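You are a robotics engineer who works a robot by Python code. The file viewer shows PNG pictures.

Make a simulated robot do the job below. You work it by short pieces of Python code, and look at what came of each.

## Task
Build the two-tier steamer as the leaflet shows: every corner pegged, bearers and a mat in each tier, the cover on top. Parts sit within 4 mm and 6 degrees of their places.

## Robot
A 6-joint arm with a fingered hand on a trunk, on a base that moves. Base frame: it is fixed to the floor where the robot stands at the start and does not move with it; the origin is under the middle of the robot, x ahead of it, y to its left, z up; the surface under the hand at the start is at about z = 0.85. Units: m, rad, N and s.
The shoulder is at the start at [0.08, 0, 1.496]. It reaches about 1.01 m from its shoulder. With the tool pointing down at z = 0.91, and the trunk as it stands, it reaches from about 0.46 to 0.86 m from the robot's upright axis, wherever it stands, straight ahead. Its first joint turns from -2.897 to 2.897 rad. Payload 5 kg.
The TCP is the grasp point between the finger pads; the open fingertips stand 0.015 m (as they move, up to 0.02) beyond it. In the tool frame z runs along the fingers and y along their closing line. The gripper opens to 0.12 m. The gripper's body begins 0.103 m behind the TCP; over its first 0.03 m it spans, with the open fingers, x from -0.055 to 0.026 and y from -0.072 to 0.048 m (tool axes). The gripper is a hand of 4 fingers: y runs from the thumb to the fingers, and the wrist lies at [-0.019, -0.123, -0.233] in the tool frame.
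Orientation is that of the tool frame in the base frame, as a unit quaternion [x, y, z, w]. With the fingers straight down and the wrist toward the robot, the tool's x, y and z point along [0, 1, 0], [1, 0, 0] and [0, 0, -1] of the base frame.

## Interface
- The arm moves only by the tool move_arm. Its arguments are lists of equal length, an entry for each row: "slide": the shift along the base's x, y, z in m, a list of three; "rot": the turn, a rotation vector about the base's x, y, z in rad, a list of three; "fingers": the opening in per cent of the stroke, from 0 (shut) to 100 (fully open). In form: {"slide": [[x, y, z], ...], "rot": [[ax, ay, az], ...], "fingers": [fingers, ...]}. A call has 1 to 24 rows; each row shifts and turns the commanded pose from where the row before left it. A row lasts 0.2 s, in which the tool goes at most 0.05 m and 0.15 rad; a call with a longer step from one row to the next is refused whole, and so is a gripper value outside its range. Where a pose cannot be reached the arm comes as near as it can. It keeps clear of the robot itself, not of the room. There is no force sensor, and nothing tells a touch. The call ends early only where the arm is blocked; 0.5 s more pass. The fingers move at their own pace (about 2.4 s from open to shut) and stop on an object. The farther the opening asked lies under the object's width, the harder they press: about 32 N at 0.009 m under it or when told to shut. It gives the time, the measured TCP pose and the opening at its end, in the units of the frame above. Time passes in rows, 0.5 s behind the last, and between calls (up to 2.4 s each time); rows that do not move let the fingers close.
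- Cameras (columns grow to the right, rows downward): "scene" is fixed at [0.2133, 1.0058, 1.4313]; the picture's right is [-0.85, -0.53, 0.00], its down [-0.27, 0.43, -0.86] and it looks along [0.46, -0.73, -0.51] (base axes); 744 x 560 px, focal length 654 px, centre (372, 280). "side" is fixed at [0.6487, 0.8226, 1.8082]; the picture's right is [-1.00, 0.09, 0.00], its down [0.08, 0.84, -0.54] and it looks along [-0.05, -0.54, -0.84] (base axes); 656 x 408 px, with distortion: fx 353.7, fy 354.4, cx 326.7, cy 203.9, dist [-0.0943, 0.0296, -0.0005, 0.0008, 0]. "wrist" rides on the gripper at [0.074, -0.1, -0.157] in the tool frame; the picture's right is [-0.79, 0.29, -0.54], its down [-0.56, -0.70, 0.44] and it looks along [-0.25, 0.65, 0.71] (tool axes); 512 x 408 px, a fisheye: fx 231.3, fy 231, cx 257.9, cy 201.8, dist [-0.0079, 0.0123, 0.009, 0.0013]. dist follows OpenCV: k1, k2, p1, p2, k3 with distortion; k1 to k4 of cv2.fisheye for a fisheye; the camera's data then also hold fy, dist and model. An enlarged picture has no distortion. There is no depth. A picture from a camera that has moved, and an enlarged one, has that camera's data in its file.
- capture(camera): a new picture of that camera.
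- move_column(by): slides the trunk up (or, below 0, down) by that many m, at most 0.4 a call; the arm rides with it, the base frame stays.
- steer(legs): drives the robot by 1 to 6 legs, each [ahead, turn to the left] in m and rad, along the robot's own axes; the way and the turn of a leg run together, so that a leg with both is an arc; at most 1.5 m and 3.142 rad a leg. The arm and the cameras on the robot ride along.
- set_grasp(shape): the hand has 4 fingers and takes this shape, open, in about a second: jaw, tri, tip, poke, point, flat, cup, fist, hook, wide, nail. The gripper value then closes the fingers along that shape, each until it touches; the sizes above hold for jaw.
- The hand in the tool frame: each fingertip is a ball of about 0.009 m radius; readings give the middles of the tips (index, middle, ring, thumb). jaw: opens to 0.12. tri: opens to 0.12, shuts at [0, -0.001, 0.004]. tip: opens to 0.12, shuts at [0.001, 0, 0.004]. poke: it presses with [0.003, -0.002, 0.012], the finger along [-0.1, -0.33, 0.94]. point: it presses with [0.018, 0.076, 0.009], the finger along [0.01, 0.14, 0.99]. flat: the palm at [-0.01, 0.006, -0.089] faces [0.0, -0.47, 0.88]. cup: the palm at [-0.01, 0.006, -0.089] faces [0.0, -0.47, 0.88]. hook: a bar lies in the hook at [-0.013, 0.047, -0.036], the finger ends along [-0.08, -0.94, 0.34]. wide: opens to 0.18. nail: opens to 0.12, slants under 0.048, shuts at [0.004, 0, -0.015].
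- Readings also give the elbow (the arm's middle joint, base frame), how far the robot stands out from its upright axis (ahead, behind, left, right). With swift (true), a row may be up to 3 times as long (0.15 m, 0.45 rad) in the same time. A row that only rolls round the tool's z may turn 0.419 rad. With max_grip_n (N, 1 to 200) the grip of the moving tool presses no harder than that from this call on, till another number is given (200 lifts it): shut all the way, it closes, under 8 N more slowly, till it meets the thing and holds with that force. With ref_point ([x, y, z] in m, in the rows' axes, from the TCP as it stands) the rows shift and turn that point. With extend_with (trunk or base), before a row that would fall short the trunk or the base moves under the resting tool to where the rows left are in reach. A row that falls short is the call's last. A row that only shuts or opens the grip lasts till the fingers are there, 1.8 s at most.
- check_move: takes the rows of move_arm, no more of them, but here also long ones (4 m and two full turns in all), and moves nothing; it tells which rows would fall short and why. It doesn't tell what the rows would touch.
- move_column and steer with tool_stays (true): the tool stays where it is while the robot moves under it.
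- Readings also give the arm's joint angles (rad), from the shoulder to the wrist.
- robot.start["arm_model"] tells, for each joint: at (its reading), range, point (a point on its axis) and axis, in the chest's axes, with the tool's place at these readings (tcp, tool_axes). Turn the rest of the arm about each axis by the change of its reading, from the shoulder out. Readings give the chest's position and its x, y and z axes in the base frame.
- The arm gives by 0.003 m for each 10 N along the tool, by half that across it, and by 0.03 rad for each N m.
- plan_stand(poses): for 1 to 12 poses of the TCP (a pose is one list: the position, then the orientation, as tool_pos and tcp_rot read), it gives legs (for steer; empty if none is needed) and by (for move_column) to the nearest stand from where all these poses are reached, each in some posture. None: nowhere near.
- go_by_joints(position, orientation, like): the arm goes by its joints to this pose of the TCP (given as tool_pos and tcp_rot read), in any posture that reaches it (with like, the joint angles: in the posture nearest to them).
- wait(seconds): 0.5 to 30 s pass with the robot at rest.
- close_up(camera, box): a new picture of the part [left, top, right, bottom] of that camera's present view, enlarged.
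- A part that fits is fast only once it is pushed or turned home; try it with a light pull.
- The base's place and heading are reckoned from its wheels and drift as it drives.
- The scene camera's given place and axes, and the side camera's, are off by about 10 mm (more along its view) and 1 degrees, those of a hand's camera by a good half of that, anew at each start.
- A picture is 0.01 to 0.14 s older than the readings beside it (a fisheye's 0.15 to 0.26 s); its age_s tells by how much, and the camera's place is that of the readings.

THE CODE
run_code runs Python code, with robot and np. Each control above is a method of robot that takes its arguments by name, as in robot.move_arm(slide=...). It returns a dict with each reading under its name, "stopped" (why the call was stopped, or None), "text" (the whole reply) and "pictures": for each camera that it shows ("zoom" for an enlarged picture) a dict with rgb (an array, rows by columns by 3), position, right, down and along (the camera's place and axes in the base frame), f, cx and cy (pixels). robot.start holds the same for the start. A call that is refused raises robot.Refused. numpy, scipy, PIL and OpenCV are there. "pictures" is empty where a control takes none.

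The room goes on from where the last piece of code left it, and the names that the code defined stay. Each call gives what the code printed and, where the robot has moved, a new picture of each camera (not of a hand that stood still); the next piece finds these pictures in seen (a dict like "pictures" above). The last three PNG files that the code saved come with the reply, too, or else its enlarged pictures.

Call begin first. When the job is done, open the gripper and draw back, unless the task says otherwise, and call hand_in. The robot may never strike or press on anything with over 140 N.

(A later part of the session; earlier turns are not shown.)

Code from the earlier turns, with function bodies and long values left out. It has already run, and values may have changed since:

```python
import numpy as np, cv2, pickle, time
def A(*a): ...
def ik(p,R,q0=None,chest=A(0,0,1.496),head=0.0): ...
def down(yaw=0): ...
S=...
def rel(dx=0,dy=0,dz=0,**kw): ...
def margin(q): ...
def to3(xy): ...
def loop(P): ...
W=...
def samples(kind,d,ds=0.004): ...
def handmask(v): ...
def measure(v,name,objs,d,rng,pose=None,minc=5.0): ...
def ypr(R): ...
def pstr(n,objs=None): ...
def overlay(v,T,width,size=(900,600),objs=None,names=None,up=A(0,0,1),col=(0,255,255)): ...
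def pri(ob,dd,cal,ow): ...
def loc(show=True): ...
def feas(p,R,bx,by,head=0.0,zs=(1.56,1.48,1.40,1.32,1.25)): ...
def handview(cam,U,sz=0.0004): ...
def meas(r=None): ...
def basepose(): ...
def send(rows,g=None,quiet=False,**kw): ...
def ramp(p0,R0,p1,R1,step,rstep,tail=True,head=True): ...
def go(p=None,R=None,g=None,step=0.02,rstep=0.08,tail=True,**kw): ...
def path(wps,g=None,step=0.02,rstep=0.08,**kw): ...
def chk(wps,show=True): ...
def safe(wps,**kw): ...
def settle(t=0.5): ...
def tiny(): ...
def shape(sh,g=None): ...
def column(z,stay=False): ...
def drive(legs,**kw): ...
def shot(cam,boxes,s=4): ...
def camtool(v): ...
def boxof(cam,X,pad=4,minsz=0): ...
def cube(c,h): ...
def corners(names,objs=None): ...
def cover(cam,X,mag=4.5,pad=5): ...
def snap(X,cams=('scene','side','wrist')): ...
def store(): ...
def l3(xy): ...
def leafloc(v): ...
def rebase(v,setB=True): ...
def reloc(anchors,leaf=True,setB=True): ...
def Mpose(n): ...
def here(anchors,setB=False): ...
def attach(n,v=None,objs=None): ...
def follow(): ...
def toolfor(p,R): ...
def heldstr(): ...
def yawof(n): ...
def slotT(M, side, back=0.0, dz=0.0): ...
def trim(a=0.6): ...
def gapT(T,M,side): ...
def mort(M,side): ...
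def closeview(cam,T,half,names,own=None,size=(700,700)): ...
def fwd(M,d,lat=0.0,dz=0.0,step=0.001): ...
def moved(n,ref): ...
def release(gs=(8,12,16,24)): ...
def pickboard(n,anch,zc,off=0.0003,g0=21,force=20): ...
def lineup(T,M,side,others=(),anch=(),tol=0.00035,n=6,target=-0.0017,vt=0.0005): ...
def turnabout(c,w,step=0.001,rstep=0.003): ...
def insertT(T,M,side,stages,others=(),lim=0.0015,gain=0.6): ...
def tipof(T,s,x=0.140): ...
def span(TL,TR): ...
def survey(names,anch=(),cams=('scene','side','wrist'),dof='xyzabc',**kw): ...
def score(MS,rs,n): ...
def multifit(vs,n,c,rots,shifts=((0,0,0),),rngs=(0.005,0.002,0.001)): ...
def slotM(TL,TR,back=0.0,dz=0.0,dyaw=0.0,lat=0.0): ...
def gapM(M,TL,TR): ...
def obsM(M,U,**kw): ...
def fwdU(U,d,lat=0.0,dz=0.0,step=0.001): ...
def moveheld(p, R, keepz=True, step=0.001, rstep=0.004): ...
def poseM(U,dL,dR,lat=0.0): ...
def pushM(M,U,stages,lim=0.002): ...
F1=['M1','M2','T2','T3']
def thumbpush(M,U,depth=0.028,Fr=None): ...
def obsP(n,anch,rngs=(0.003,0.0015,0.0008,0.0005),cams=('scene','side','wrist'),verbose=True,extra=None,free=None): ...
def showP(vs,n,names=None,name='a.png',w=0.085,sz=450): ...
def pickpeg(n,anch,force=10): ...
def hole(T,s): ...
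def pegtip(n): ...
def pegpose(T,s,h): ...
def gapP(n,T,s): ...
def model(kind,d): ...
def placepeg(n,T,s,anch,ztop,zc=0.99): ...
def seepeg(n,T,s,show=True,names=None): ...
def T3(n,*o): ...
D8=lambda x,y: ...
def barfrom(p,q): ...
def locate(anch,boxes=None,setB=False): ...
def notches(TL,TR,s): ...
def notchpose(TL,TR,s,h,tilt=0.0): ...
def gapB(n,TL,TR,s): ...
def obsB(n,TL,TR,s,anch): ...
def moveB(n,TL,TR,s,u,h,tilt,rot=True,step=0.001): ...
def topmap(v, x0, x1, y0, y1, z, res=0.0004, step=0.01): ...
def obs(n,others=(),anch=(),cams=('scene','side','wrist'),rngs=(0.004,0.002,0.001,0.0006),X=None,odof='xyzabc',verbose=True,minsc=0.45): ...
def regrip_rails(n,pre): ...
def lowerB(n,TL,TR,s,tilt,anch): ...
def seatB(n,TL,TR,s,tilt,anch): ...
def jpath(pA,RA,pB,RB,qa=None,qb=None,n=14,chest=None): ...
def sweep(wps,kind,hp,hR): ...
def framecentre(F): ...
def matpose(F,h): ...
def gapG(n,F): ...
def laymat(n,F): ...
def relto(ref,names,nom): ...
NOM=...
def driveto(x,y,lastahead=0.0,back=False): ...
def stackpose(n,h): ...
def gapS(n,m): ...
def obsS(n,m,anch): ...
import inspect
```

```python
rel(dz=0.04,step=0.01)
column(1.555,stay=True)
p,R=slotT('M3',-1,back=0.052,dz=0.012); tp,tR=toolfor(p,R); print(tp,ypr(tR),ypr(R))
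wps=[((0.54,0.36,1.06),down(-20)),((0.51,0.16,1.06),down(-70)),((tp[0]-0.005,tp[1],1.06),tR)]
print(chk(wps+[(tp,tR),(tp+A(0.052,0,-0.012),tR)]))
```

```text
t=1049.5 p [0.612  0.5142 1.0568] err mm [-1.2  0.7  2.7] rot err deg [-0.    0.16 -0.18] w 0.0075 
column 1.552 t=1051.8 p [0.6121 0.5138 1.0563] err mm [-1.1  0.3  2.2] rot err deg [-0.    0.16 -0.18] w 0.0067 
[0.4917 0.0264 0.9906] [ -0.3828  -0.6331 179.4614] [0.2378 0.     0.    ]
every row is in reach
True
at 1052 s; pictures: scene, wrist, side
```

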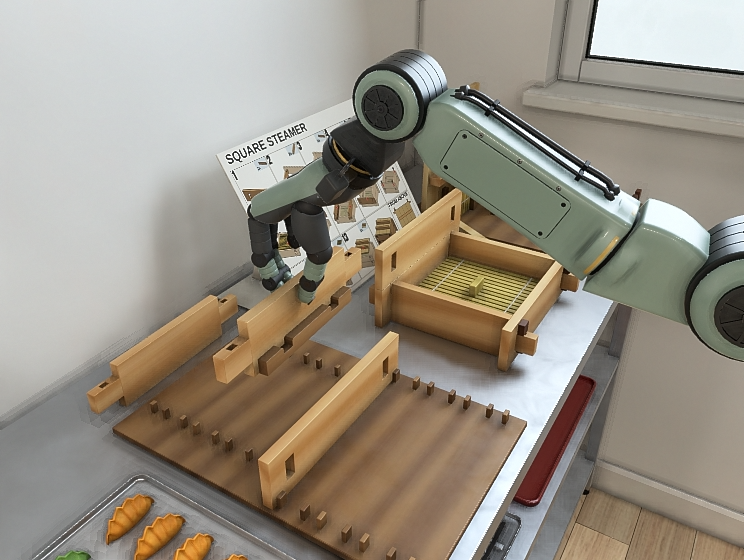

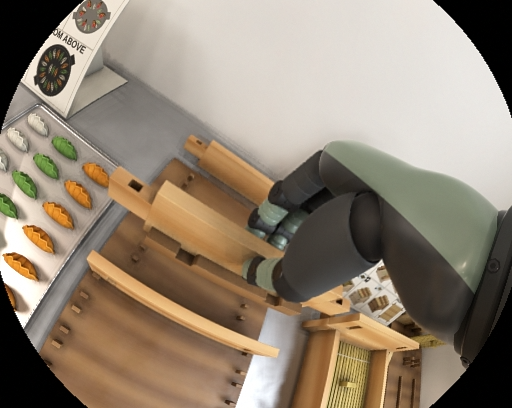

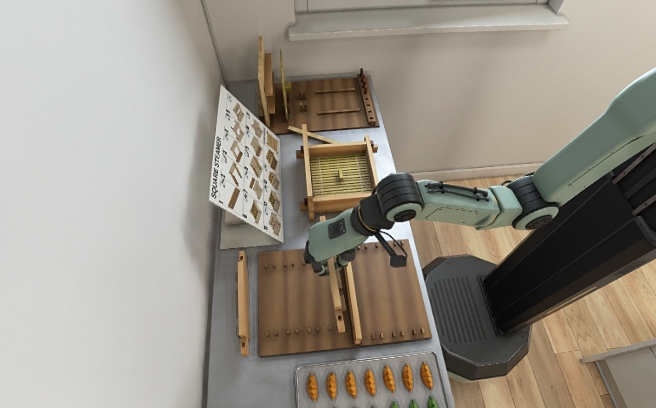

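```python
safe(wps,step=0.015,rstep=0.06)
go(A(tp[0]-0.005,tp[1],1.005),tR,step=0.006)
vs=obs('T1',['M3'],anch=F1); gapT('T1','M3',-1); print(S.last['grip_width'],S.last['fingertips']); tiny()
```

```text
t=1060.9 p [0.4852 0.0269 1.0637] err mm [-1.5  0.5  3.7] rot err deg [-0.27  0.18  0.42] w 0.007 
 t=1064.2 p [0.4844 0.0271 1.0058] err mm [-2.3  0.7  0.8] rot err deg [-0.27  0.07  0.42] w 0.0069 
T1 p(mm) [485.   27.4 982.5] ypr [ 1.37 -0.26  1.72] | sc:153/179 si:148/183 wr:125/156 | sd [0.1 0.1 0.1 3.1 0.8 1. ]
M3 p(mm) [647.5 133.3 954.4] ypr [90.22  0.02 -0.22] | sc:183/194 si:179/208 wr:71/89 | sd [0.  0.1 0.1 0.8 1.3 0.3]
own 2 [-0.03 -0.01  0.05] [1.86 1.03 0.25]
T1 in tool [-1.  -1.7 24.8], rot [ 2.52 -0.32 -1.4 ] | true-cmd [-1.   -0.41  2.34] [-0.25  0.06  0.35]
T1 in M3: tip depth -15.8 (home 42)  lat 2.47 vert 28.86 | shoulder lat 1.63 vert 28.83 | yaw,pitch,roll [ 1.15 -0.04  1.74]
0.0069 [[0.0119, 0.0107, 0.0051], [-0.0126, 0.0114, 0.0046], [-0.0328, -0.0047, -0.0781], [-0.0002, -0.0147, 0.0026]]
at 1065 s; pictures: scene, wrist, side, t.png
```

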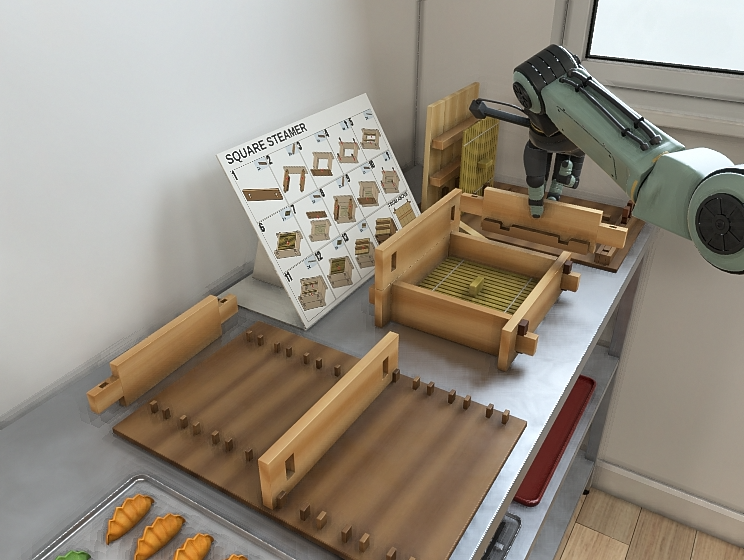

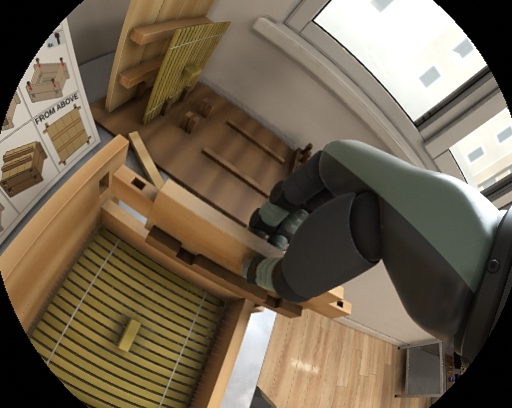

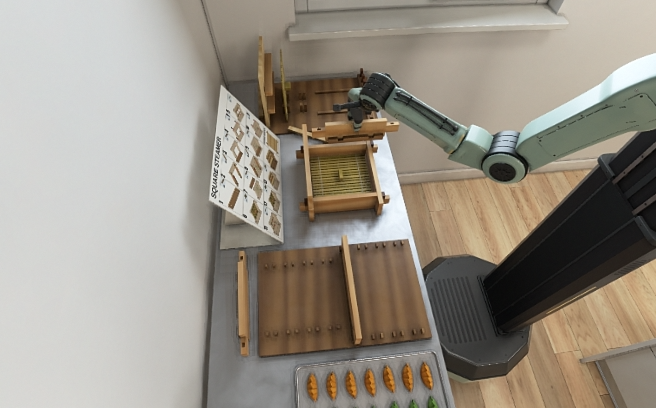

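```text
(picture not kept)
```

```python
def moveto(p,R,step=0.002,rstep=0.006):
    n=S.held[0]; k,p0,R0=W[n]; Rw=R@R0.T
    go(p+Rw@(S.p-p0),Rw@S.R,step=step,rstep=rstep,tail=False,quiet=True)
def obsT(T,M,side,anch):
    vs=obs(T,[M],anch=anch,verbose=False); print('   ',heldstr(),'dev',np.round(S.dev[0]*1000,1)); return vs,gapT(T,M,side)
moveto(*slotT('M3',-1,back=0.052,dz=0.008))
vs,g=obsT('T1','M3',-1,F1)
moveto(*slotT('M3',-1,back=0.050,dz=0.0025),step=0.001,rstep=0.003)
vs,g=obsT('T1','M3',-1,F1); tiny()
```

```text
T1 in tool [-0.9 -1.7 24.7], rot [ 2.52 -0.26 -1.44] dev [-0.9  1.3  2.5]
T1 in M3: tip depth -9.7 (home 42)  lat 1.16 vert 8.80 | shoulder lat 1.32 vert 8.79 | yaw,pitch,roll [-0.21 -0.02  0.14]
    T1 in tool [-1.  -1.7 24.7], rot [ 2.41 -0.24 -1.44] dev [-0.3  0.3  1.8]
T1 in M3: tip depth -7.6 (home 42)  lat -1.65 vert 1.47 | shoulder lat -1.49 vert 1.75 | yaw,pitch,roll [-0.22  0.39 -0.17]
at 1070 s; pictures: scene, wrist, side, t.png
```

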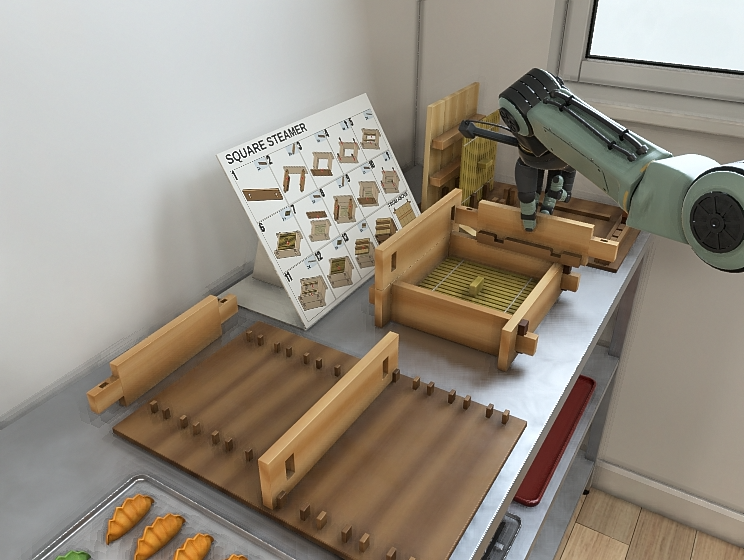

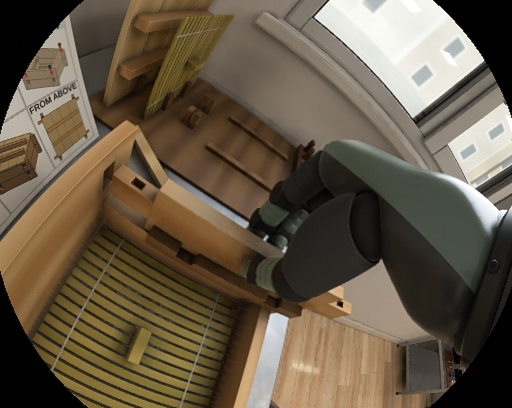

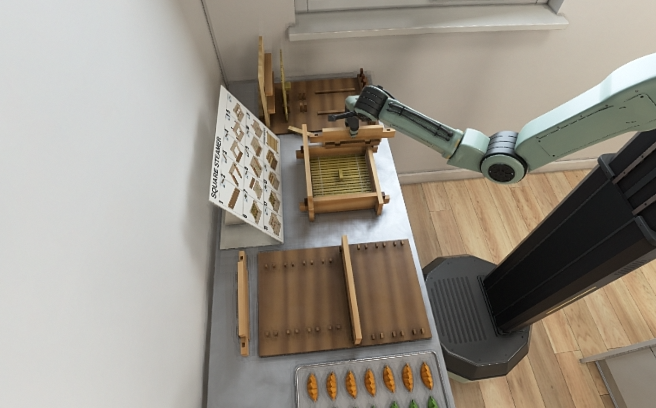

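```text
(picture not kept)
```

```python
ok=lineup('T1','M3',-1,anch=F1,target=-0.0022); print(ok); print(pstr('M3')); tiny()
```

```text
T1 in M3: tip depth -7.6 (home 42)  lat -1.65 vert 1.47 | shoulder lat -1.49 vert 1.75 | yaw,pitch,roll [-0.22  0.39 -0.17]
 t=1071.4 p [0.4986 0.0269 0.9791] err mm [-1.3 -0.1  1.2] rot err deg [-0.37  0.16 -0.15] w 0.0069 
    T1 in tool [-0.9 -1.7 24.7], rot [ 2.41 -0.25 -1.45] dev [-0.1 -0.5  2. ]
T1 in M3: tip depth -2.0 (home 42)  lat -1.15 vert 0.45 | shoulder lat -1.02 vert 0.71 | yaw,pitch,roll [-0.18  0.36 -0.18]
 t=1072.4 p [0.4964 0.0271 0.9783] err mm [-3.2 -0.7  0.9] rot err deg [-0.25  0.04 -0.14] w 0.0075 
    T1 in tool [-0.8 -1.6 24.5], rot [ 1.56 -0.12 -2.14] dev [-1.6 -0.3  1.9]
T1 in M3: tip depth -3.5 (home 42)  lat 1.39 vert 0.28 | shoulder lat 1.02 vert 0.48 | yaw,pitch,roll [ 0.5   0.27 -1.08]
 t=1073.5 p [0.4987 0.0279 0.9781] err mm [-2.3  1.1  1.1] rot err deg [-0.37  0.16 -0.03] w 0.0076 
    T1 in tool [-0.7 -1.7 24.4], rot [ 1.84 -0.13 -2.21] dev [-1.5  0.1  2.1]
T1 in M3: tip depth -2.1 (home 42)  lat 1.27 vert 0.14 | shoulder lat 0.83 vert 0.34 | yaw,pitch,roll [ 0.61  0.28 -0.72]
 t=1074.5 p [0.4979 0.0269 0.9791] err mm [-2.9  1.   2.2] rot err deg [-0.26 -0.07 -0.14] w 0.0076 
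    T1 in tool [-0.7 -1.8 24.4], rot [ 2.26 -0.1  -2.14] dev [-1.6 -0.3  2.1]
T1 in M3: tip depth -2.3 (home 42)  lat -0.19 vert 0.13 | shoulder lat -0.56 vert 0.31 | yaw,pitch,roll [ 0.5   0.24 -0.31]
True
M3 p(mm) [647.5 133.3 954.3] ypr [90.2   0.03 -0.22]
at 1075 s; pictures: scene, wrist, side, t.png
```

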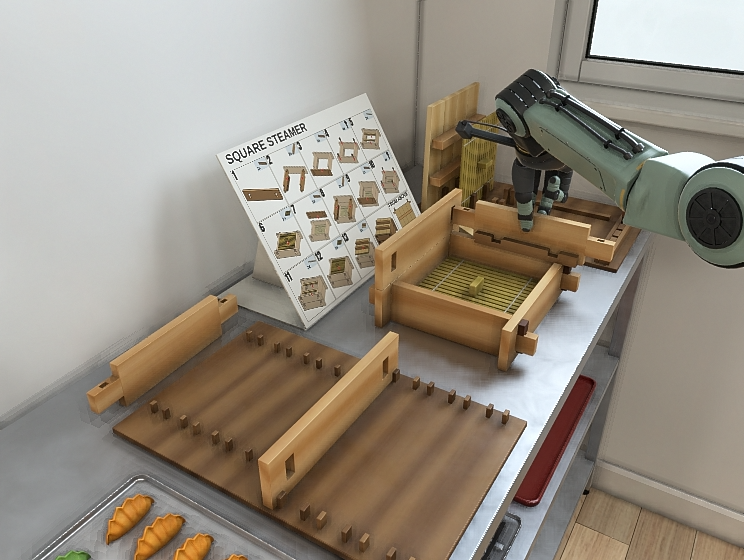

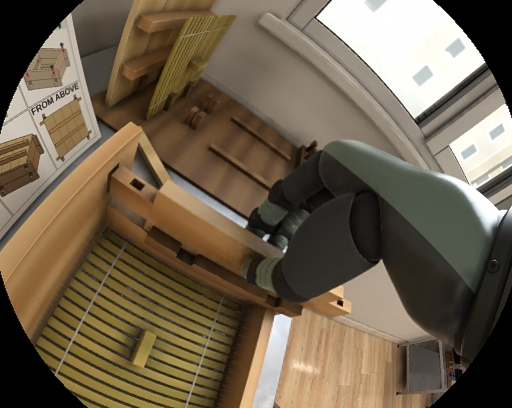

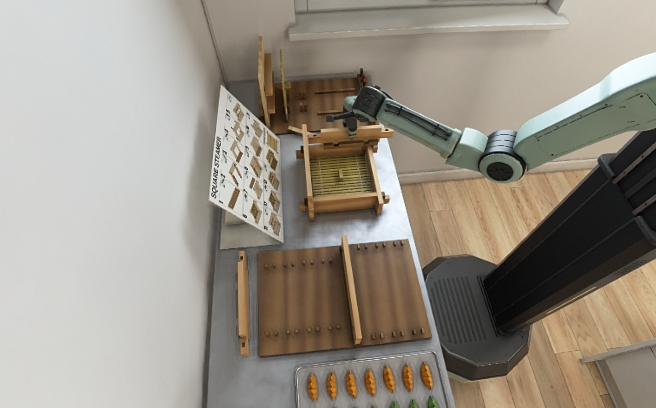

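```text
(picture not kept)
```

```python
vs=insertT('T1','M3',-1,[0.004,0.004],lim=0.0008); gapS('M3','M1'); tiny()
```

```text
T1 in M3: tip depth -2.3 (home 42)  lat -0.19 vert 0.13 | shoulder lat -0.56 vert 0.31 | yaw,pitch,roll [ 0.5   0.24 -0.31]
 t=1076.1 p [0.5007 0.025  0.9791] err mm [-4.1 -1.1  2.2] rot err deg [-0.26 -0.07 -0.14] w 0.0076 
    M3 p(mm) [647.5 133.3 954.4] ypr [90.22  0.03 -0.25] moved 0.1 dev [-2.6 -1.3  2.1]
T1 in M3: tip depth 0.8 (home 42)  lat -0.68 vert 0.04 | shoulder lat -1.20 vert 0.25 | yaw,pitch,roll [ 0.7   0.29 -0.72]
 t=1077.7 p [0.5076 0.0263 0.9792] err mm [-1.2 -0.2  2.3] rot err deg [-0.26 -0.07 -0.14] w 0.0072 
    M3 p(mm) [647.5 133.3 954.4] ypr [90.21  0.04 -0.21] moved 0.1 dev [-0.5 -0.2  2.2]
T1 in M3: tip depth 6.5 (home 42)  lat -0.25 vert -0.07 | shoulder lat -0.49 vert 0.11 | yaw,pitch,roll [ 0.33  0.24 -0.24]
M3 on M1: left end x 0.72 h -0.30 | right end x -0.32 h -0.11 | along -0.87 | lean -0.21
at 1078 s; pictures: scene, wrist, side, t.png
```

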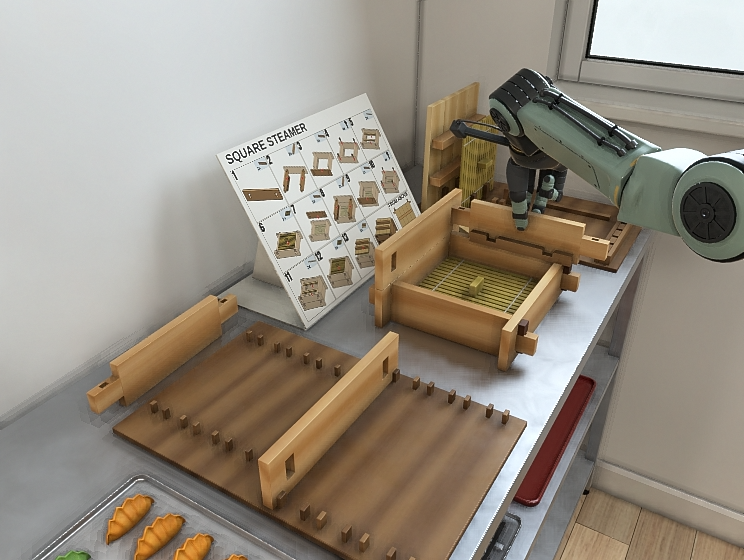

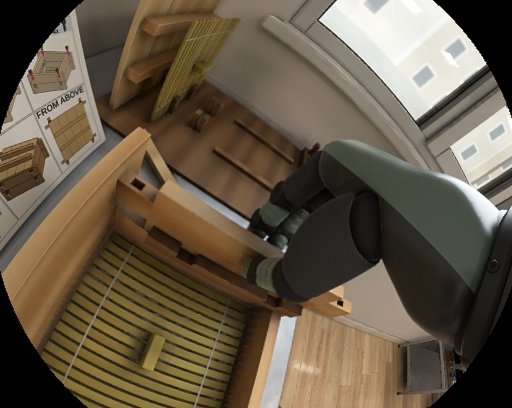

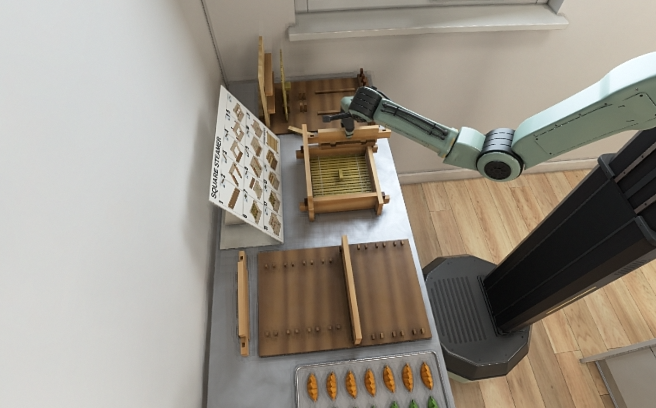

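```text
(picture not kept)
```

```python
vs=insertT('T1','M3',-1,[0.005,0.006,0.006,0.007,0.007],lim=0.0009); gapS('M3','M1'); tiny()
```

```text
T1 in M3: tip depth 6.5 (home 42)  lat -0.25 vert -0.07 | shoulder lat -0.49 vert 0.11 | yaw,pitch,roll [ 0.33  0.24 -0.24]
 t=1079.7 p [0.5117 0.0256 0.9774] err mm [-2.1 -1.1  0.5] rot err deg [-0.26 -0.07 -0.14] w 0.0072 
    M3 p(mm) [647.5 133.2 954.4] ypr [90.21  0.03 -0.23] moved 0.1 dev [-1.1 -0.3  2. ]
T1 in M3: tip depth 10.9 (home 42)  lat -0.40 vert -0.13 | shoulder lat -0.55 vert 0.04 | yaw,pitch,roll [ 0.21  0.23 -0.02]
 t=1082.1 p [0.5184 0.0268 0.9792] err mm [-1.4 -0.1  2.3] rot err deg [-0.26 -0.07 -0.14] w 0.0072 
    M3 p(mm) [647.6 133.3 954.4] ypr [90.21  0.03 -0.26] moved 0.1 dev [-0.5 -0.4  2.6]
T1 in M3: tip depth 17.5 (home 42)  lat -0.30 vert -0.21 | shoulder lat -0.44 vert 0.10 | yaw,pitch,roll [ 0.19  0.42 -0.09]
 t=1084.2 p [0.5238 0.0254 0.9789] err mm [-2.  -1.7  2. ] rot err deg [-0.26 -0.07 -0.14] w 0.0072 
    M3 p(mm) [647.6 133.  954.3] ypr [90.24  0.04 -0.24] moved 0.3 dev [-0.6 -1.5  2.1]
T1 in M3: tip depth 23.2 (home 42)  lat -0.01 vert -0.03 | shoulder lat -0.35 vert 0.12 | yaw,pitch,roll [0.46 0.21 0.15]
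 t=1086.6 p [0.5323 0.0268 0.9787] err mm [-0.5 -0.5  1.8] rot err deg [-0.26 -0.07 -0.14] w 0.0072 
    M3 p(mm) [647.7 132.8 954.4] ypr [90.28  0.04 -0.2 ] moved 0.3 dev [-0.1 -1.4  2.2]
T1 in M3: tip depth 30.6 (home 42)  lat -0.02 vert 0.01 | shoulder lat -0.20 vert 0.13 | yaw,pitch,roll [0.25 0.16 0.27]
 t=1089.0 p [0.5386 0.0271 0.9803] err mm [-1.2 -0.3  3.4] rot err deg [-0.26 -0.07 -0.14] w 0.0069 
    M3 p(mm) [647.6 132.8 954.4] ypr [90.29  0.04 -0.16] moved 0.1 dev [ 0.1 -1.   2.7]
T1 in M3: tip depth 37.8 (home 42)  lat -0.17 vert -0.16 | shoulder lat -0.20 vert 0.13 | yaw,pitch,roll [0.03 0.39 0.05]
M3 on M1: left end x 0.56 h -0.32 | right end x -0.08 h -0.11 | along -1.32 | lean -0.16
at 1090 s; pictures: scene, wrist, side, t.png
```

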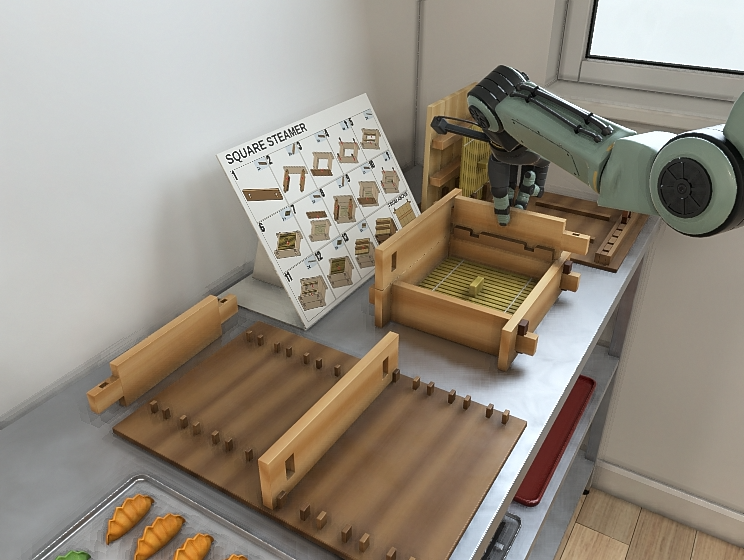

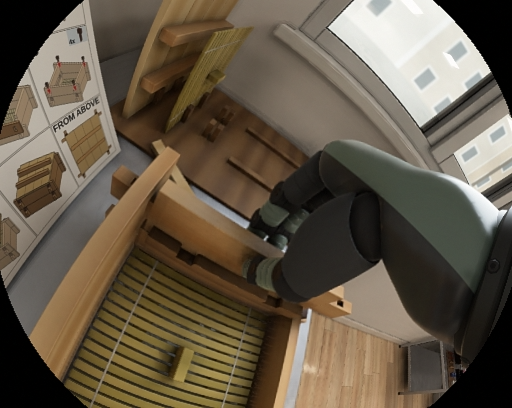

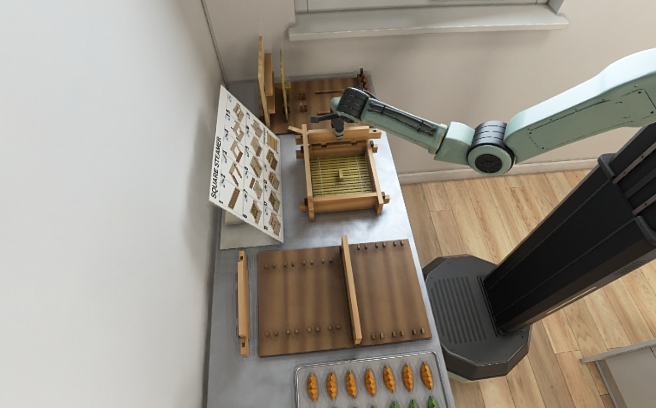

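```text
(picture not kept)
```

```python
fwd('M3',0.0025,lat=0.0008); vs,g=obsT('T1','M3',-1,F1); gapS('M3','M1')
d=0.042-(g[0][0]+0.007)
if d>0.0006:
    fwd('M3',float(d),lat=0.0002); vs,g=obsT('T1','M3',-1,F1); gapS('M3','M1')
tiny()
```

```text
t=1090.4 p [0.5423 0.0269 0.9803] err mm [ 0.  -1.4  3.4] rot err deg [-0.25  0.04 -0.14] w 0.0069 
    T1 in tool [-1.2 -1.7 24.8], rot [ 2.56 -0.55 -1.61] dev [ 1.3 -1.2  3.2]
T1 in M3: tip depth 41.4 (home 42)  lat -0.06 vert -0.41 | shoulder lat 0.05 vert 0.07 | yaw,pitch,roll [-0.15  0.65  0.  ]
M3 on M1: left end x 0.63 h -0.31 | right end x -0.03 h -0.08 | along -1.37 | lean -0.20
 t=1091.2 p [0.542  0.027  0.9801] err mm [-0.9 -1.5  3.2] rot err deg [-0.25  0.16 -0.15] w 0.0069 
    T1 in tool [-1.1 -1.7 24.8], rot [ 2.51 -0.51 -1.59] dev [ 0.6 -1.4  3.1]
T1 in M3: tip depth 41.3 (home 42)  lat -0.07 vert -0.40 | shoulder lat 0.05 vert 0.04 | yaw,pitch,roll [-0.16  0.6  -0.04]
M3 on M1: left end x 0.62 h -0.31 | right end x -0.02 h -0.09 | along -1.37 | lean -0.20
at 1092 s; pictures: scene, wrist, side, t.png
```

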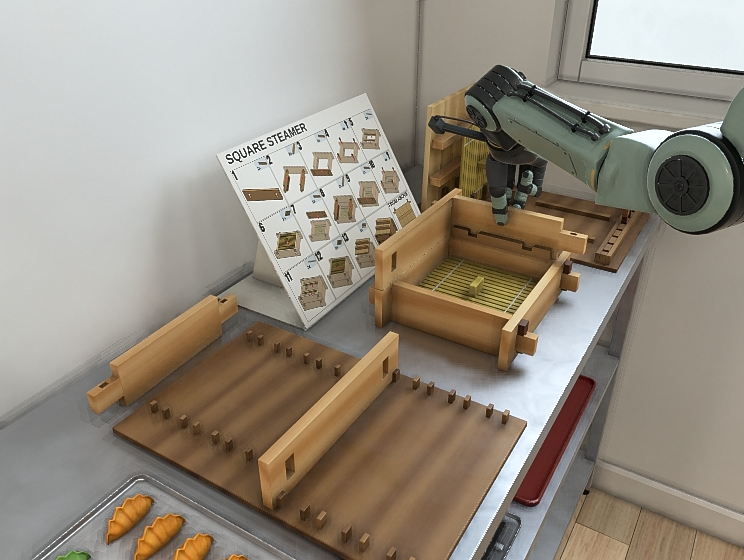

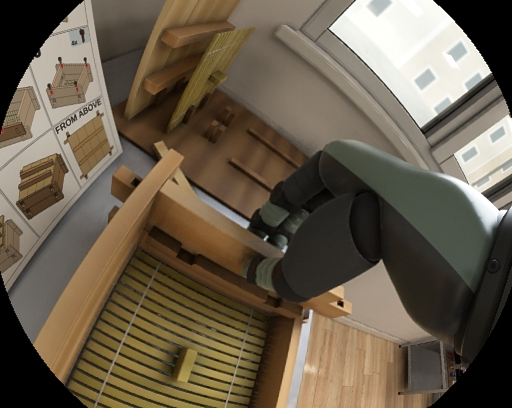

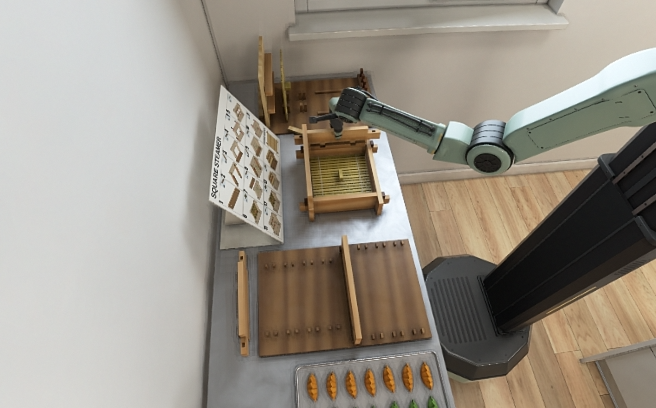

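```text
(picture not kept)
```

```python
fwd('M3',0.0008,lat=0.0003,dz=-0.0012); vs,g=obsT('T1','M3',-1,F1); gapS('M3','M1'); relto('M1',['M3','T1'],NOM); tiny()
```

```text
t=1092.4 p [0.5425 0.0263 0.9784] err mm [-1.2 -2.5  2.7] rot err deg [-0.37  0.04 -0.26] w 0.0065 
    T1 in tool [-0.3 -1.6 24.8], rot [ 2.88 -0.09 -1.94] dev [-0.3 -1.8  3.5]
T1 in M3: tip depth 41.8 (home 42)  lat 0.46 vert -0.05 | shoulder lat 0.32 vert -0.10 | yaw,pitch,roll [ 0.19 -0.08  0.33]
M3 on M1: left end x 0.70 h -0.33 | right end x 0.05 h -0.02 | along -1.23 | lean 0.07
  M3 off [ 0.4 -1.2 -0.2] yaw -0.13
  T1 off [ 0.  -1.  -0.2] yaw 0.06
at 1093 s; pictures: scene, wrist, side, t.png
```

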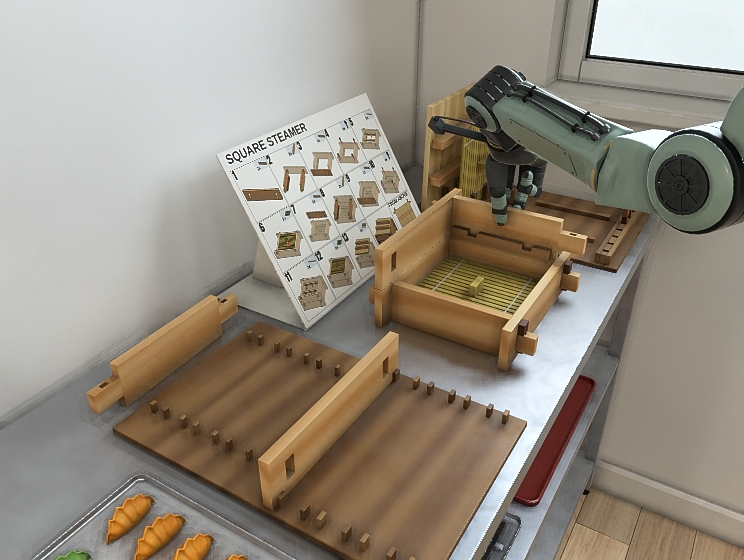

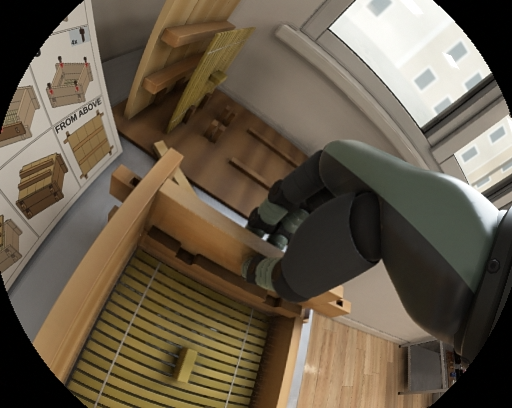

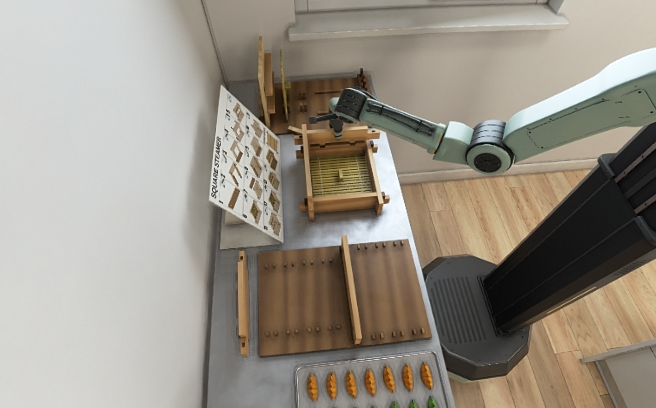

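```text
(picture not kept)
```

```python
release()
rel(dz=0.03,step=0.003); rel(dz=0.04,step=0.01)
vs=survey(['M3','T1'],anch=F1)
gapS('M3','M1'); gapT('T1','M3',-1); relto('M1',['M3','T1'],NOM); store(); tiny()
```

```text
open 0.0277 [[0.0123, 0.0231, 0.005], [-0.012, 0.0221, 0.0057], [-0.0327, -0.0086, -0.0659], [0.0004, -0.025, 0.0032]]
 t=1099.2 p [0.542  0.0277 1.0074] err mm [-1.8 -1.1  1.7] rot err deg [-0.25  0.04 -0.14] w 0.0278 
 t=1101.4 p [0.5428 0.027  1.0448] err mm [-0.9 -1.8 -0.9] rot err deg [-0.25  0.04 -0.14] w 0.0278 
M3 p(mm) [647.6 133.1 954.4] ypr [90.29  0.05  0.29] | sc:163/172 si:141/167 wr:74/101 | sd [0.1 0.2 0.1 0.9 1.7 0.4]
T1 p(mm) [543.2  27.4 954.4] ypr [0.44 0.01 0.31] | sc:137/149 si:132/168 wr:105/142 | sd [0.1 0.1 0.1 3.1 0.9 0.9]
own 2 [ 0.01 -0.05  0.02] [1.16 0.16 1.08]
true-cmd [-0.24 -1.78  1.59] [-0.23 -0.   -0.16]
M3 on M1: left end x 0.28 h -0.31 | right end x -0.36 h -0.08 | along -1.05 | lean 0.29
T1 in M3: tip depth 42.0 (home 42)  lat 0.20 vert 0.07 | shoulder lat 0.09 vert -0.13 | yaw,pitch,roll [ 0.15 -0.27  0.35]
  M3 off [ 0.1 -1.  -0.2] yaw -0.13
  T1 off [-0.1 -0.9 -0.2] yaw 0.02
at 1102 s; pictures: scene, wrist, side, t.png
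```

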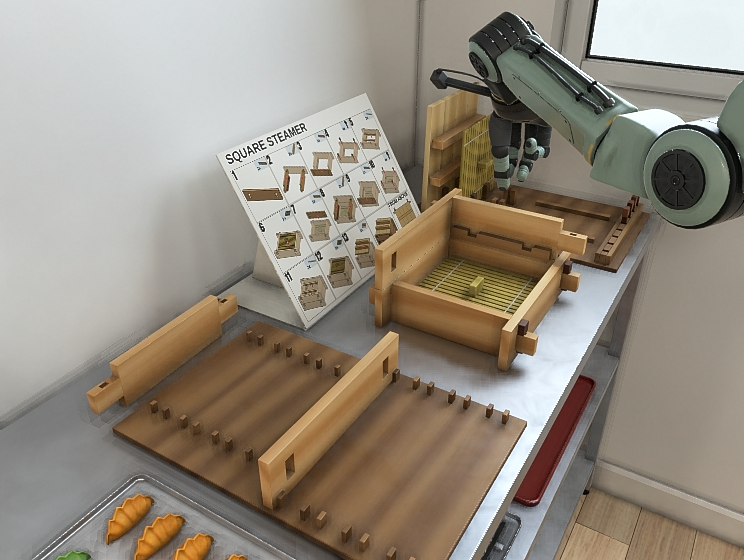

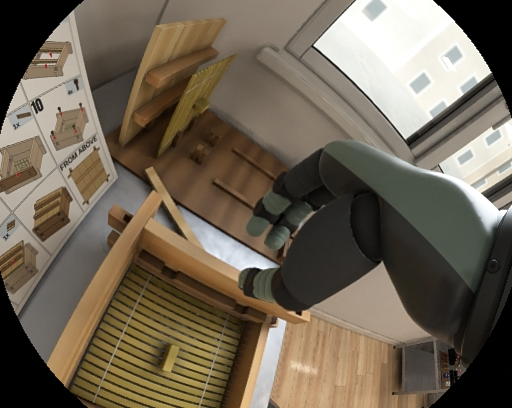

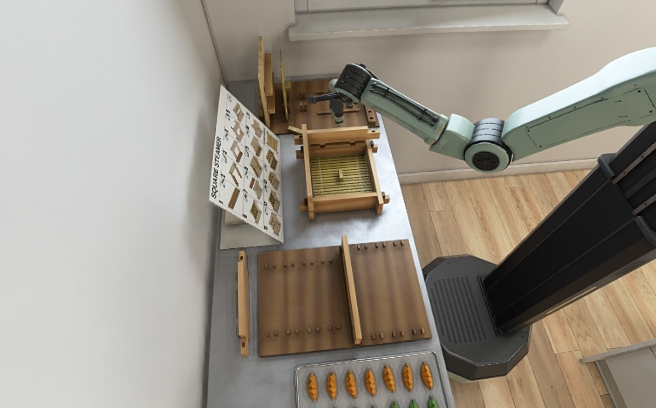

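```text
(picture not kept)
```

```python
safe([((0.54,0.16,1.07),down(-60)),((0.60,0.40,1.07),down(0))])
c,h=basepose(); print(c,h)
for zc in (1.22,1.25,1.28,1.32,1.36):
    for P in ((0.846,0.52,0.909),(0.846,0.52,1.005),(0.816,0.47,1.0),(0.62,0.42,1.05)):
        q,e=ik(A(*P),down(2.7),A(0,0.3,0,1.4,0,-1.3,0),A(c[0],c[1],zc),h)
        print(zc,P,np.round(q,2),'%.4f'%e,'%.2f'%margin(q))
print(S.last.keys()); print(S.last['elbow'] if 'elbow' in S.last else None)
```

```text
t=1108.1 p [0.5988 0.401  1.0698] err mm [-1.2  1.  -0.2] rot err deg [-0.   -0.    0.11] w 0.0278 
[-0.0499  0.4404  1.5515] 0.009393777292086989
1.22 (0.846, 0.52, 0.909) [-0.07  1.03  0.    0.95 -0.02 -1.33  0.03] 0.0000 0.68
1.22 (0.846, 0.52, 1.005) [-0.07  1.15  0.    0.98 -0.02 -1.49  0.03] 0.0000 0.52
1.22 (0.816, 0.47, 1.0) [ 0.    1.06  0.    1.18  0.03 -1.59 -0.03] 0.0000 0.41
1.22 (0.62, 0.42, 1.05) [ 0.12  0.75  0.    1.99  0.12 -2.01 -0.06] 0.0437 0.00
1.25 (0.846, 0.52, 0.909) [-0.07  1.    0.    0.92 -0.02 -1.27  0.03] 0.0000 0.73
1.25 (0.846, 0.52, 1.005) [-0.07  1.11  0.    0.98 -0.02 -1.44  0.03] 0.0000 0.56
1.25 (0.816, 0.47, 1.0) [ 0.    1.01  0.    1.18  0.03 -1.55 -0.03] 0.0000 0.46
1.25 (0.62, 0.42, 1.05) [ 0.11  0.71  0.    2.    0.11 -2.01 -0.07] 0.0286 0.00
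1.28 (0.846, 0.52, 0.909) [-0.07  0.98  0.    0.88 -0.02 -1.21  0.03] 0.0000 0.80
1.28 (0.846, 0.52, 1.005) [-0.07  1.07  0.    0.97 -0.02 -1.4   0.03] 0.0000 0.61
1.28 (0.816, 0.47, 1.0) [ 0.    0.97  0.    1.17  0.03 -1.5  -0.04] 0.0000 0.51
1.28 (0.62, 0.42, 1.05) [ 0.11  0.67  0.    2.    0.1  -2.01 -0.07] 0.0128 0.00
1.32 (0.846, 0.52, 0.909) [-0.07  0.96  0.    0.8  -0.02 -1.11  0.03] 0.0000 0.76
1.32 (0.846, 0.52, 1.005) [-0.07  1.02  0.    0.94 -0.02 -1.32  0.03] 0.0000 0.68
1.32 (0.816, 0.47, 1.0) [ 0.    0.92  0.    1.15  0.03 -1.42 -0.04] 0.0000 0.58
1.32 (0.62, 0.42, 1.05) [ 0.11  0.61  0.    2.    0.1  -1.97 -0.08] 0.0000 0.04
1.36 (0.846, 0.52, 0.909) [-0.07  0.95  0.    0.69 -0.02 -1.    0.04] 0.0000 0.65
1.36 (0.846, 0.52, 1.005) [-0.07  0.99  0.    0.9  -0.02 -1.24  0.03] 0.0000 0.76
1.36 (0.816, 0.47, 1.0) [ 0.    0.88  0.    1.11  0.03 -1.35 -0.04] 0.0000 0.66
1.36 (0.62, 0.42, 1.05) [ 0.11  0.53  0.    1.98  0.09 -1.88 -0.09] 0.0000 0.13
dict_keys(['stopped', 'text', 'clock', 'tool_pos', 'tcp_rot', 'grip_width', 'shape', 'fingertips', 'joint angles', 'elbow', "joints allow a turn about the tool's z of", 'trunk travel left (down, up)', 'robot x, y, heading', 'stands out', 'chest position', 'chest axes', 'pictures'])
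[0.1539, 0.435, 1.1643]
at 1108 s; pictures: scene, wrist, side
```

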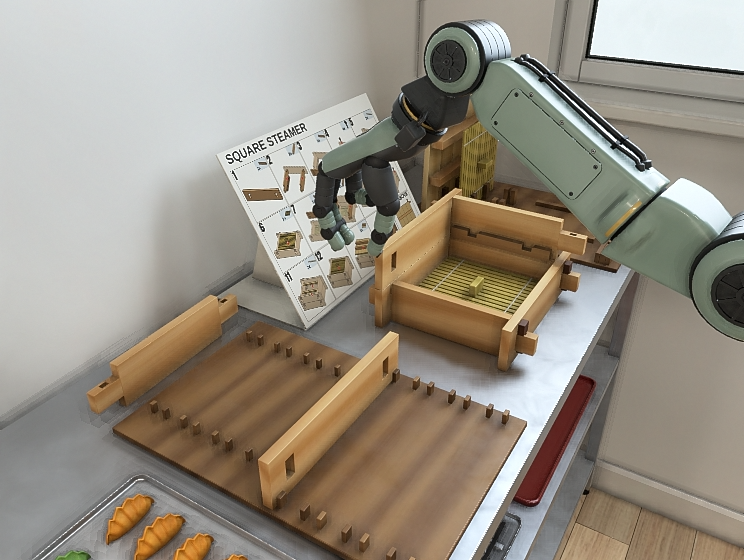

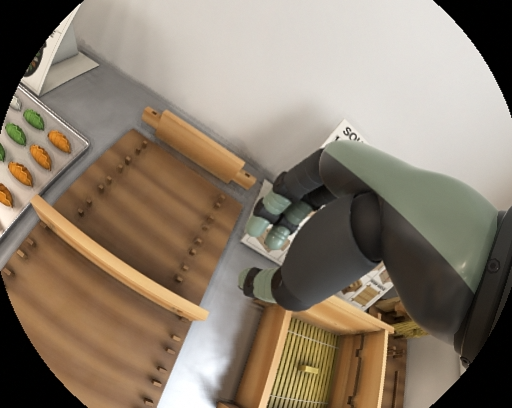

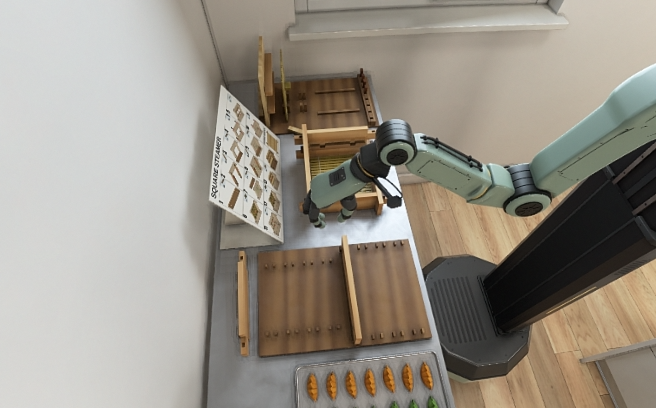

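```python
safe([((0.72,0.48,1.04),down(0))])
vs=survey(['T4'],anch=['M4','M3','M1'],dof='xyc')
vs=pickboard('T4',['M4'],1.35); store(); tiny()
```

```text
t=1111.2 p [0.7194 0.4796 1.0408] err mm [-0.6 -0.4  0.8] rot err deg [-0.   -0.   -0.05] w 0.0278 
T4 p(mm) [846.2 519.9 883.9] ypr [-87.28  -0.02   0.57] | sc:191/205 si:144/203 wr:132/134 | sd [0.  0.1 0.5]
own 2 [-0.04 -0.19  0.04] [ 1.44 -0.34 -0.39]
true-cmd [ 0.28 -0.58 -0.14] [-0.07 -0.14  0.11]
column 1.352 t=1116.0 p [0.7189 0.4796 1.0409] err mm [-1.4  0.2  1. ] rot err deg [0.07 0.14 0.  ] w 0.0255 
 t=1119.5 p [0.8447 0.5212 0.95  ] err mm [-1.5  1.3  1.1] rot err deg [ 0.08  0.24 -0.02] w 0.0255 
true-cmd [-1.06  0.14  0.91] [0.03 0.12 0.05]
every row is in reach
 t=1123.1 p [0.845  0.5201 0.908 ] err mm [-1.5  0.2 -0.9] rot err deg [ 0.16  0.17 -0.02] w 0.0255 
 t=1124.6 p [0.8448 0.5203 0.9077] err mm [-1.7  0.4 -1.2] rot err deg [ 0.16  0.17 -0.02] w 0.0094 
0.0091 [[0.0109, 0.0126, 0.0059], [-0.012, 0.0125, 0.0047], [-0.0329, -0.0062, -0.0757], [0.0001, -0.0151, 0.0035]]
 t=1127.7 p [0.8459 0.5201 0.9339] err mm [-0.6  0.2 -0. ] rot err deg [ 0.16  0.33 -0.02] w 0.0093 
 t=1130.4 p [0.8446 0.5212 1.0041] err mm [-1.9  1.3  0.2] rot err deg [ 0.08  0.24 -0.02] w 0.0093 
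T4 p(mm) [845.7 520.2 979.9] ypr [-87.78  -0.57  -2.18] | sc:164/193 si:101/152 wr:153/179 | sd [0.1 0.1 0.1 0.8 2.  0.7]
own 2 [-0.03 -0.01  0.04] [ 0.6  -0.31  0.15]
T4 in tool [-0.5 -0.9 23.7], rot [ 1.92 -0.6   0.6 ] | true-cmd [ 0.19  0.81 -0.37] [0.03 0.26 0.09]
at 1131 s; pictures: scene, wrist, side, t.png
```

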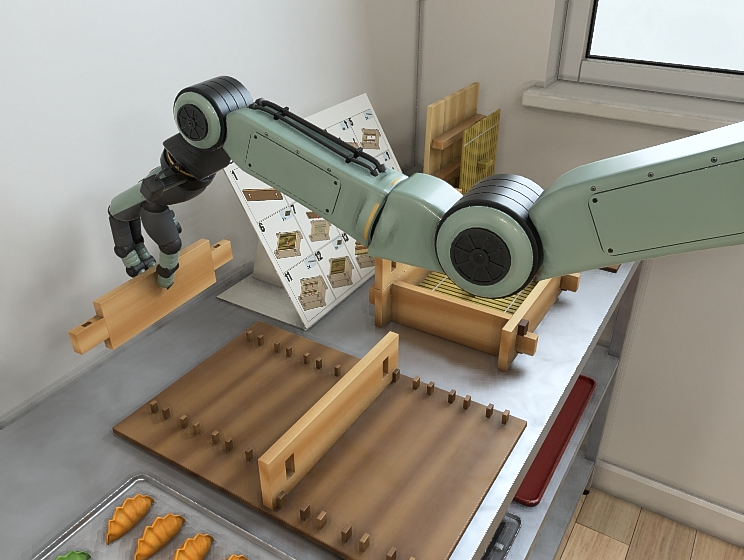

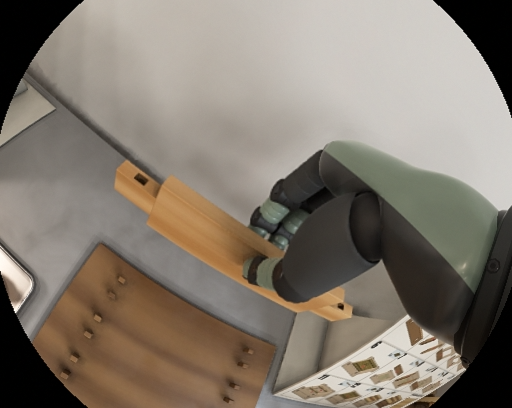

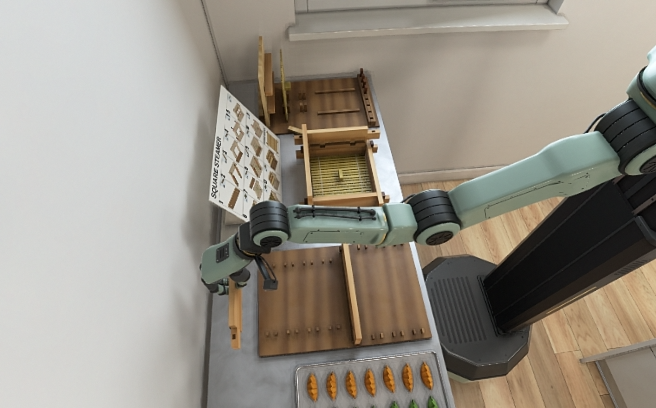

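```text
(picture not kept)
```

```python
safe([((0.78,0.53,1.04),S.R),((0.66,0.52,1.055),S.R)],step=0.015)
column(1.555,stay=True)
p,R=slotT('M3',1,back=0.057,dz=0.028); tp,tR=toolfor(p,R); print(tp,ypr(tR),ypr(R))
wps=[((0.58,0.44,1.06),down(-30)),((0.52,0.33,1.06),down(-65)),((tp[0],tp[1],1.06),tR)]
assert chk(wps+[(tp,tR),(tp+A(0.057,0,-0.028),tR)])
safe(wps,step=0.015,rstep=0.06)
go(tp,tR,step=0.006)
vs,g=obsT('T4','M3',1,F1+['T1']); print(S.last['grip_width'],S.last['fingertips']); tiny()
```

```text
t=1135.2 p [0.6593 0.5206 1.0546] err mm [-0.7  0.6 -0.4] rot err deg [ 0.08  0.24 -0.02] w 0.0093 
column 1.552 t=1138.7 p [0.6596 0.5199 1.0525] err mm [-0.4 -0.1 -2.5] rot err deg [ 0.08  0.24 -0.02] w 0.0092 
[0.4854 0.2372 1.0061] [  0.8957  -0.586  178.0799] [-179.7101    0.        0.    ]
every row is in reach
 t=1146.1 p [0.4844 0.237  1.0586] err mm [-1.  -0.2 -1.4] rot err deg [-0.15  0.04  0.41] w 0.0093 
 t=1149.3 p [0.4833 0.2368 1.0046] err mm [-2.1 -0.3 -1.5] rot err deg [ 0.08 -0.31  0.07] w 0.0093 
    T4 in tool [-0.5 -1.  23.8], rot [ 2.   -0.43 -0.  ] dev [-0.3  0.5 -1.5]
T4 in M3: tip depth -15.4 (home 42)  lat 2.19 vert 27.27 | shoulder lat 1.72 vert 26.90 | yaw,pitch,roll [ 0.64 -0.51  0.07]
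0.0093 [[0.0113, 0.0127, 0.0049], [-0.0117, 0.0122, 0.0046], [-0.033, -0.0055, -0.0783], [0.0001, -0.0153, 0.0019]]
at 1150 s; pictures: scene, wrist, side, t.png
```

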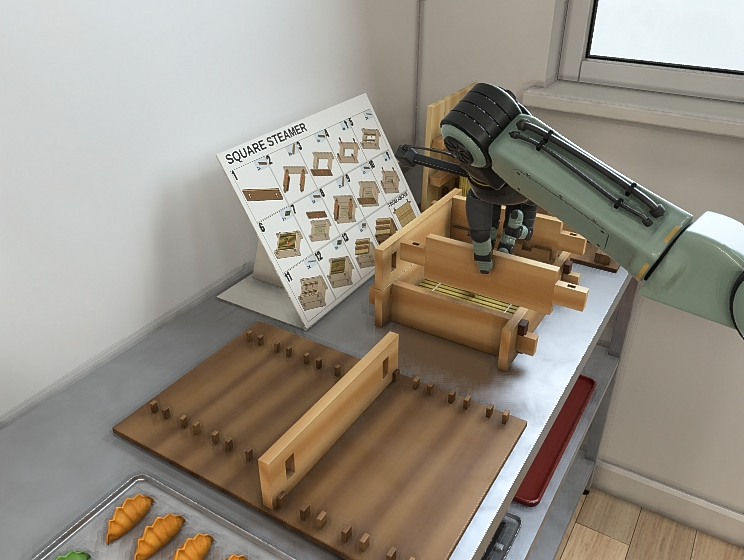

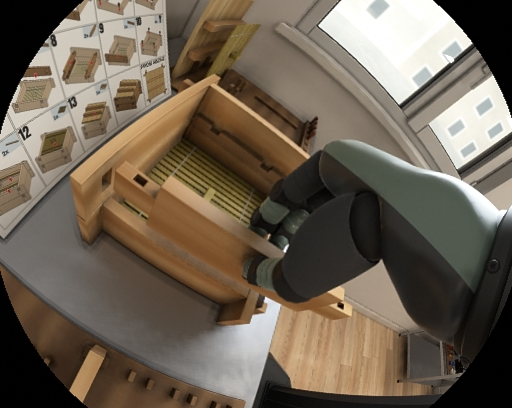

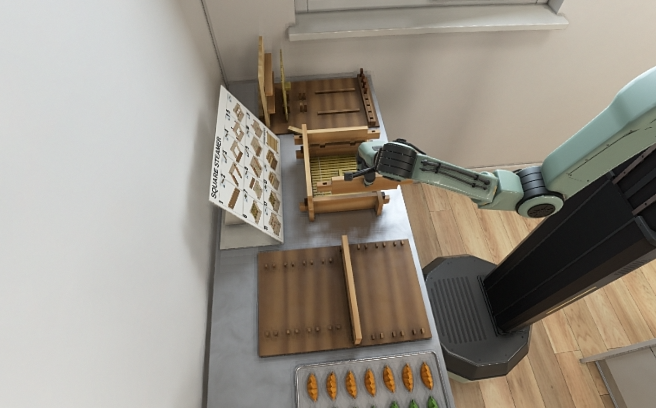

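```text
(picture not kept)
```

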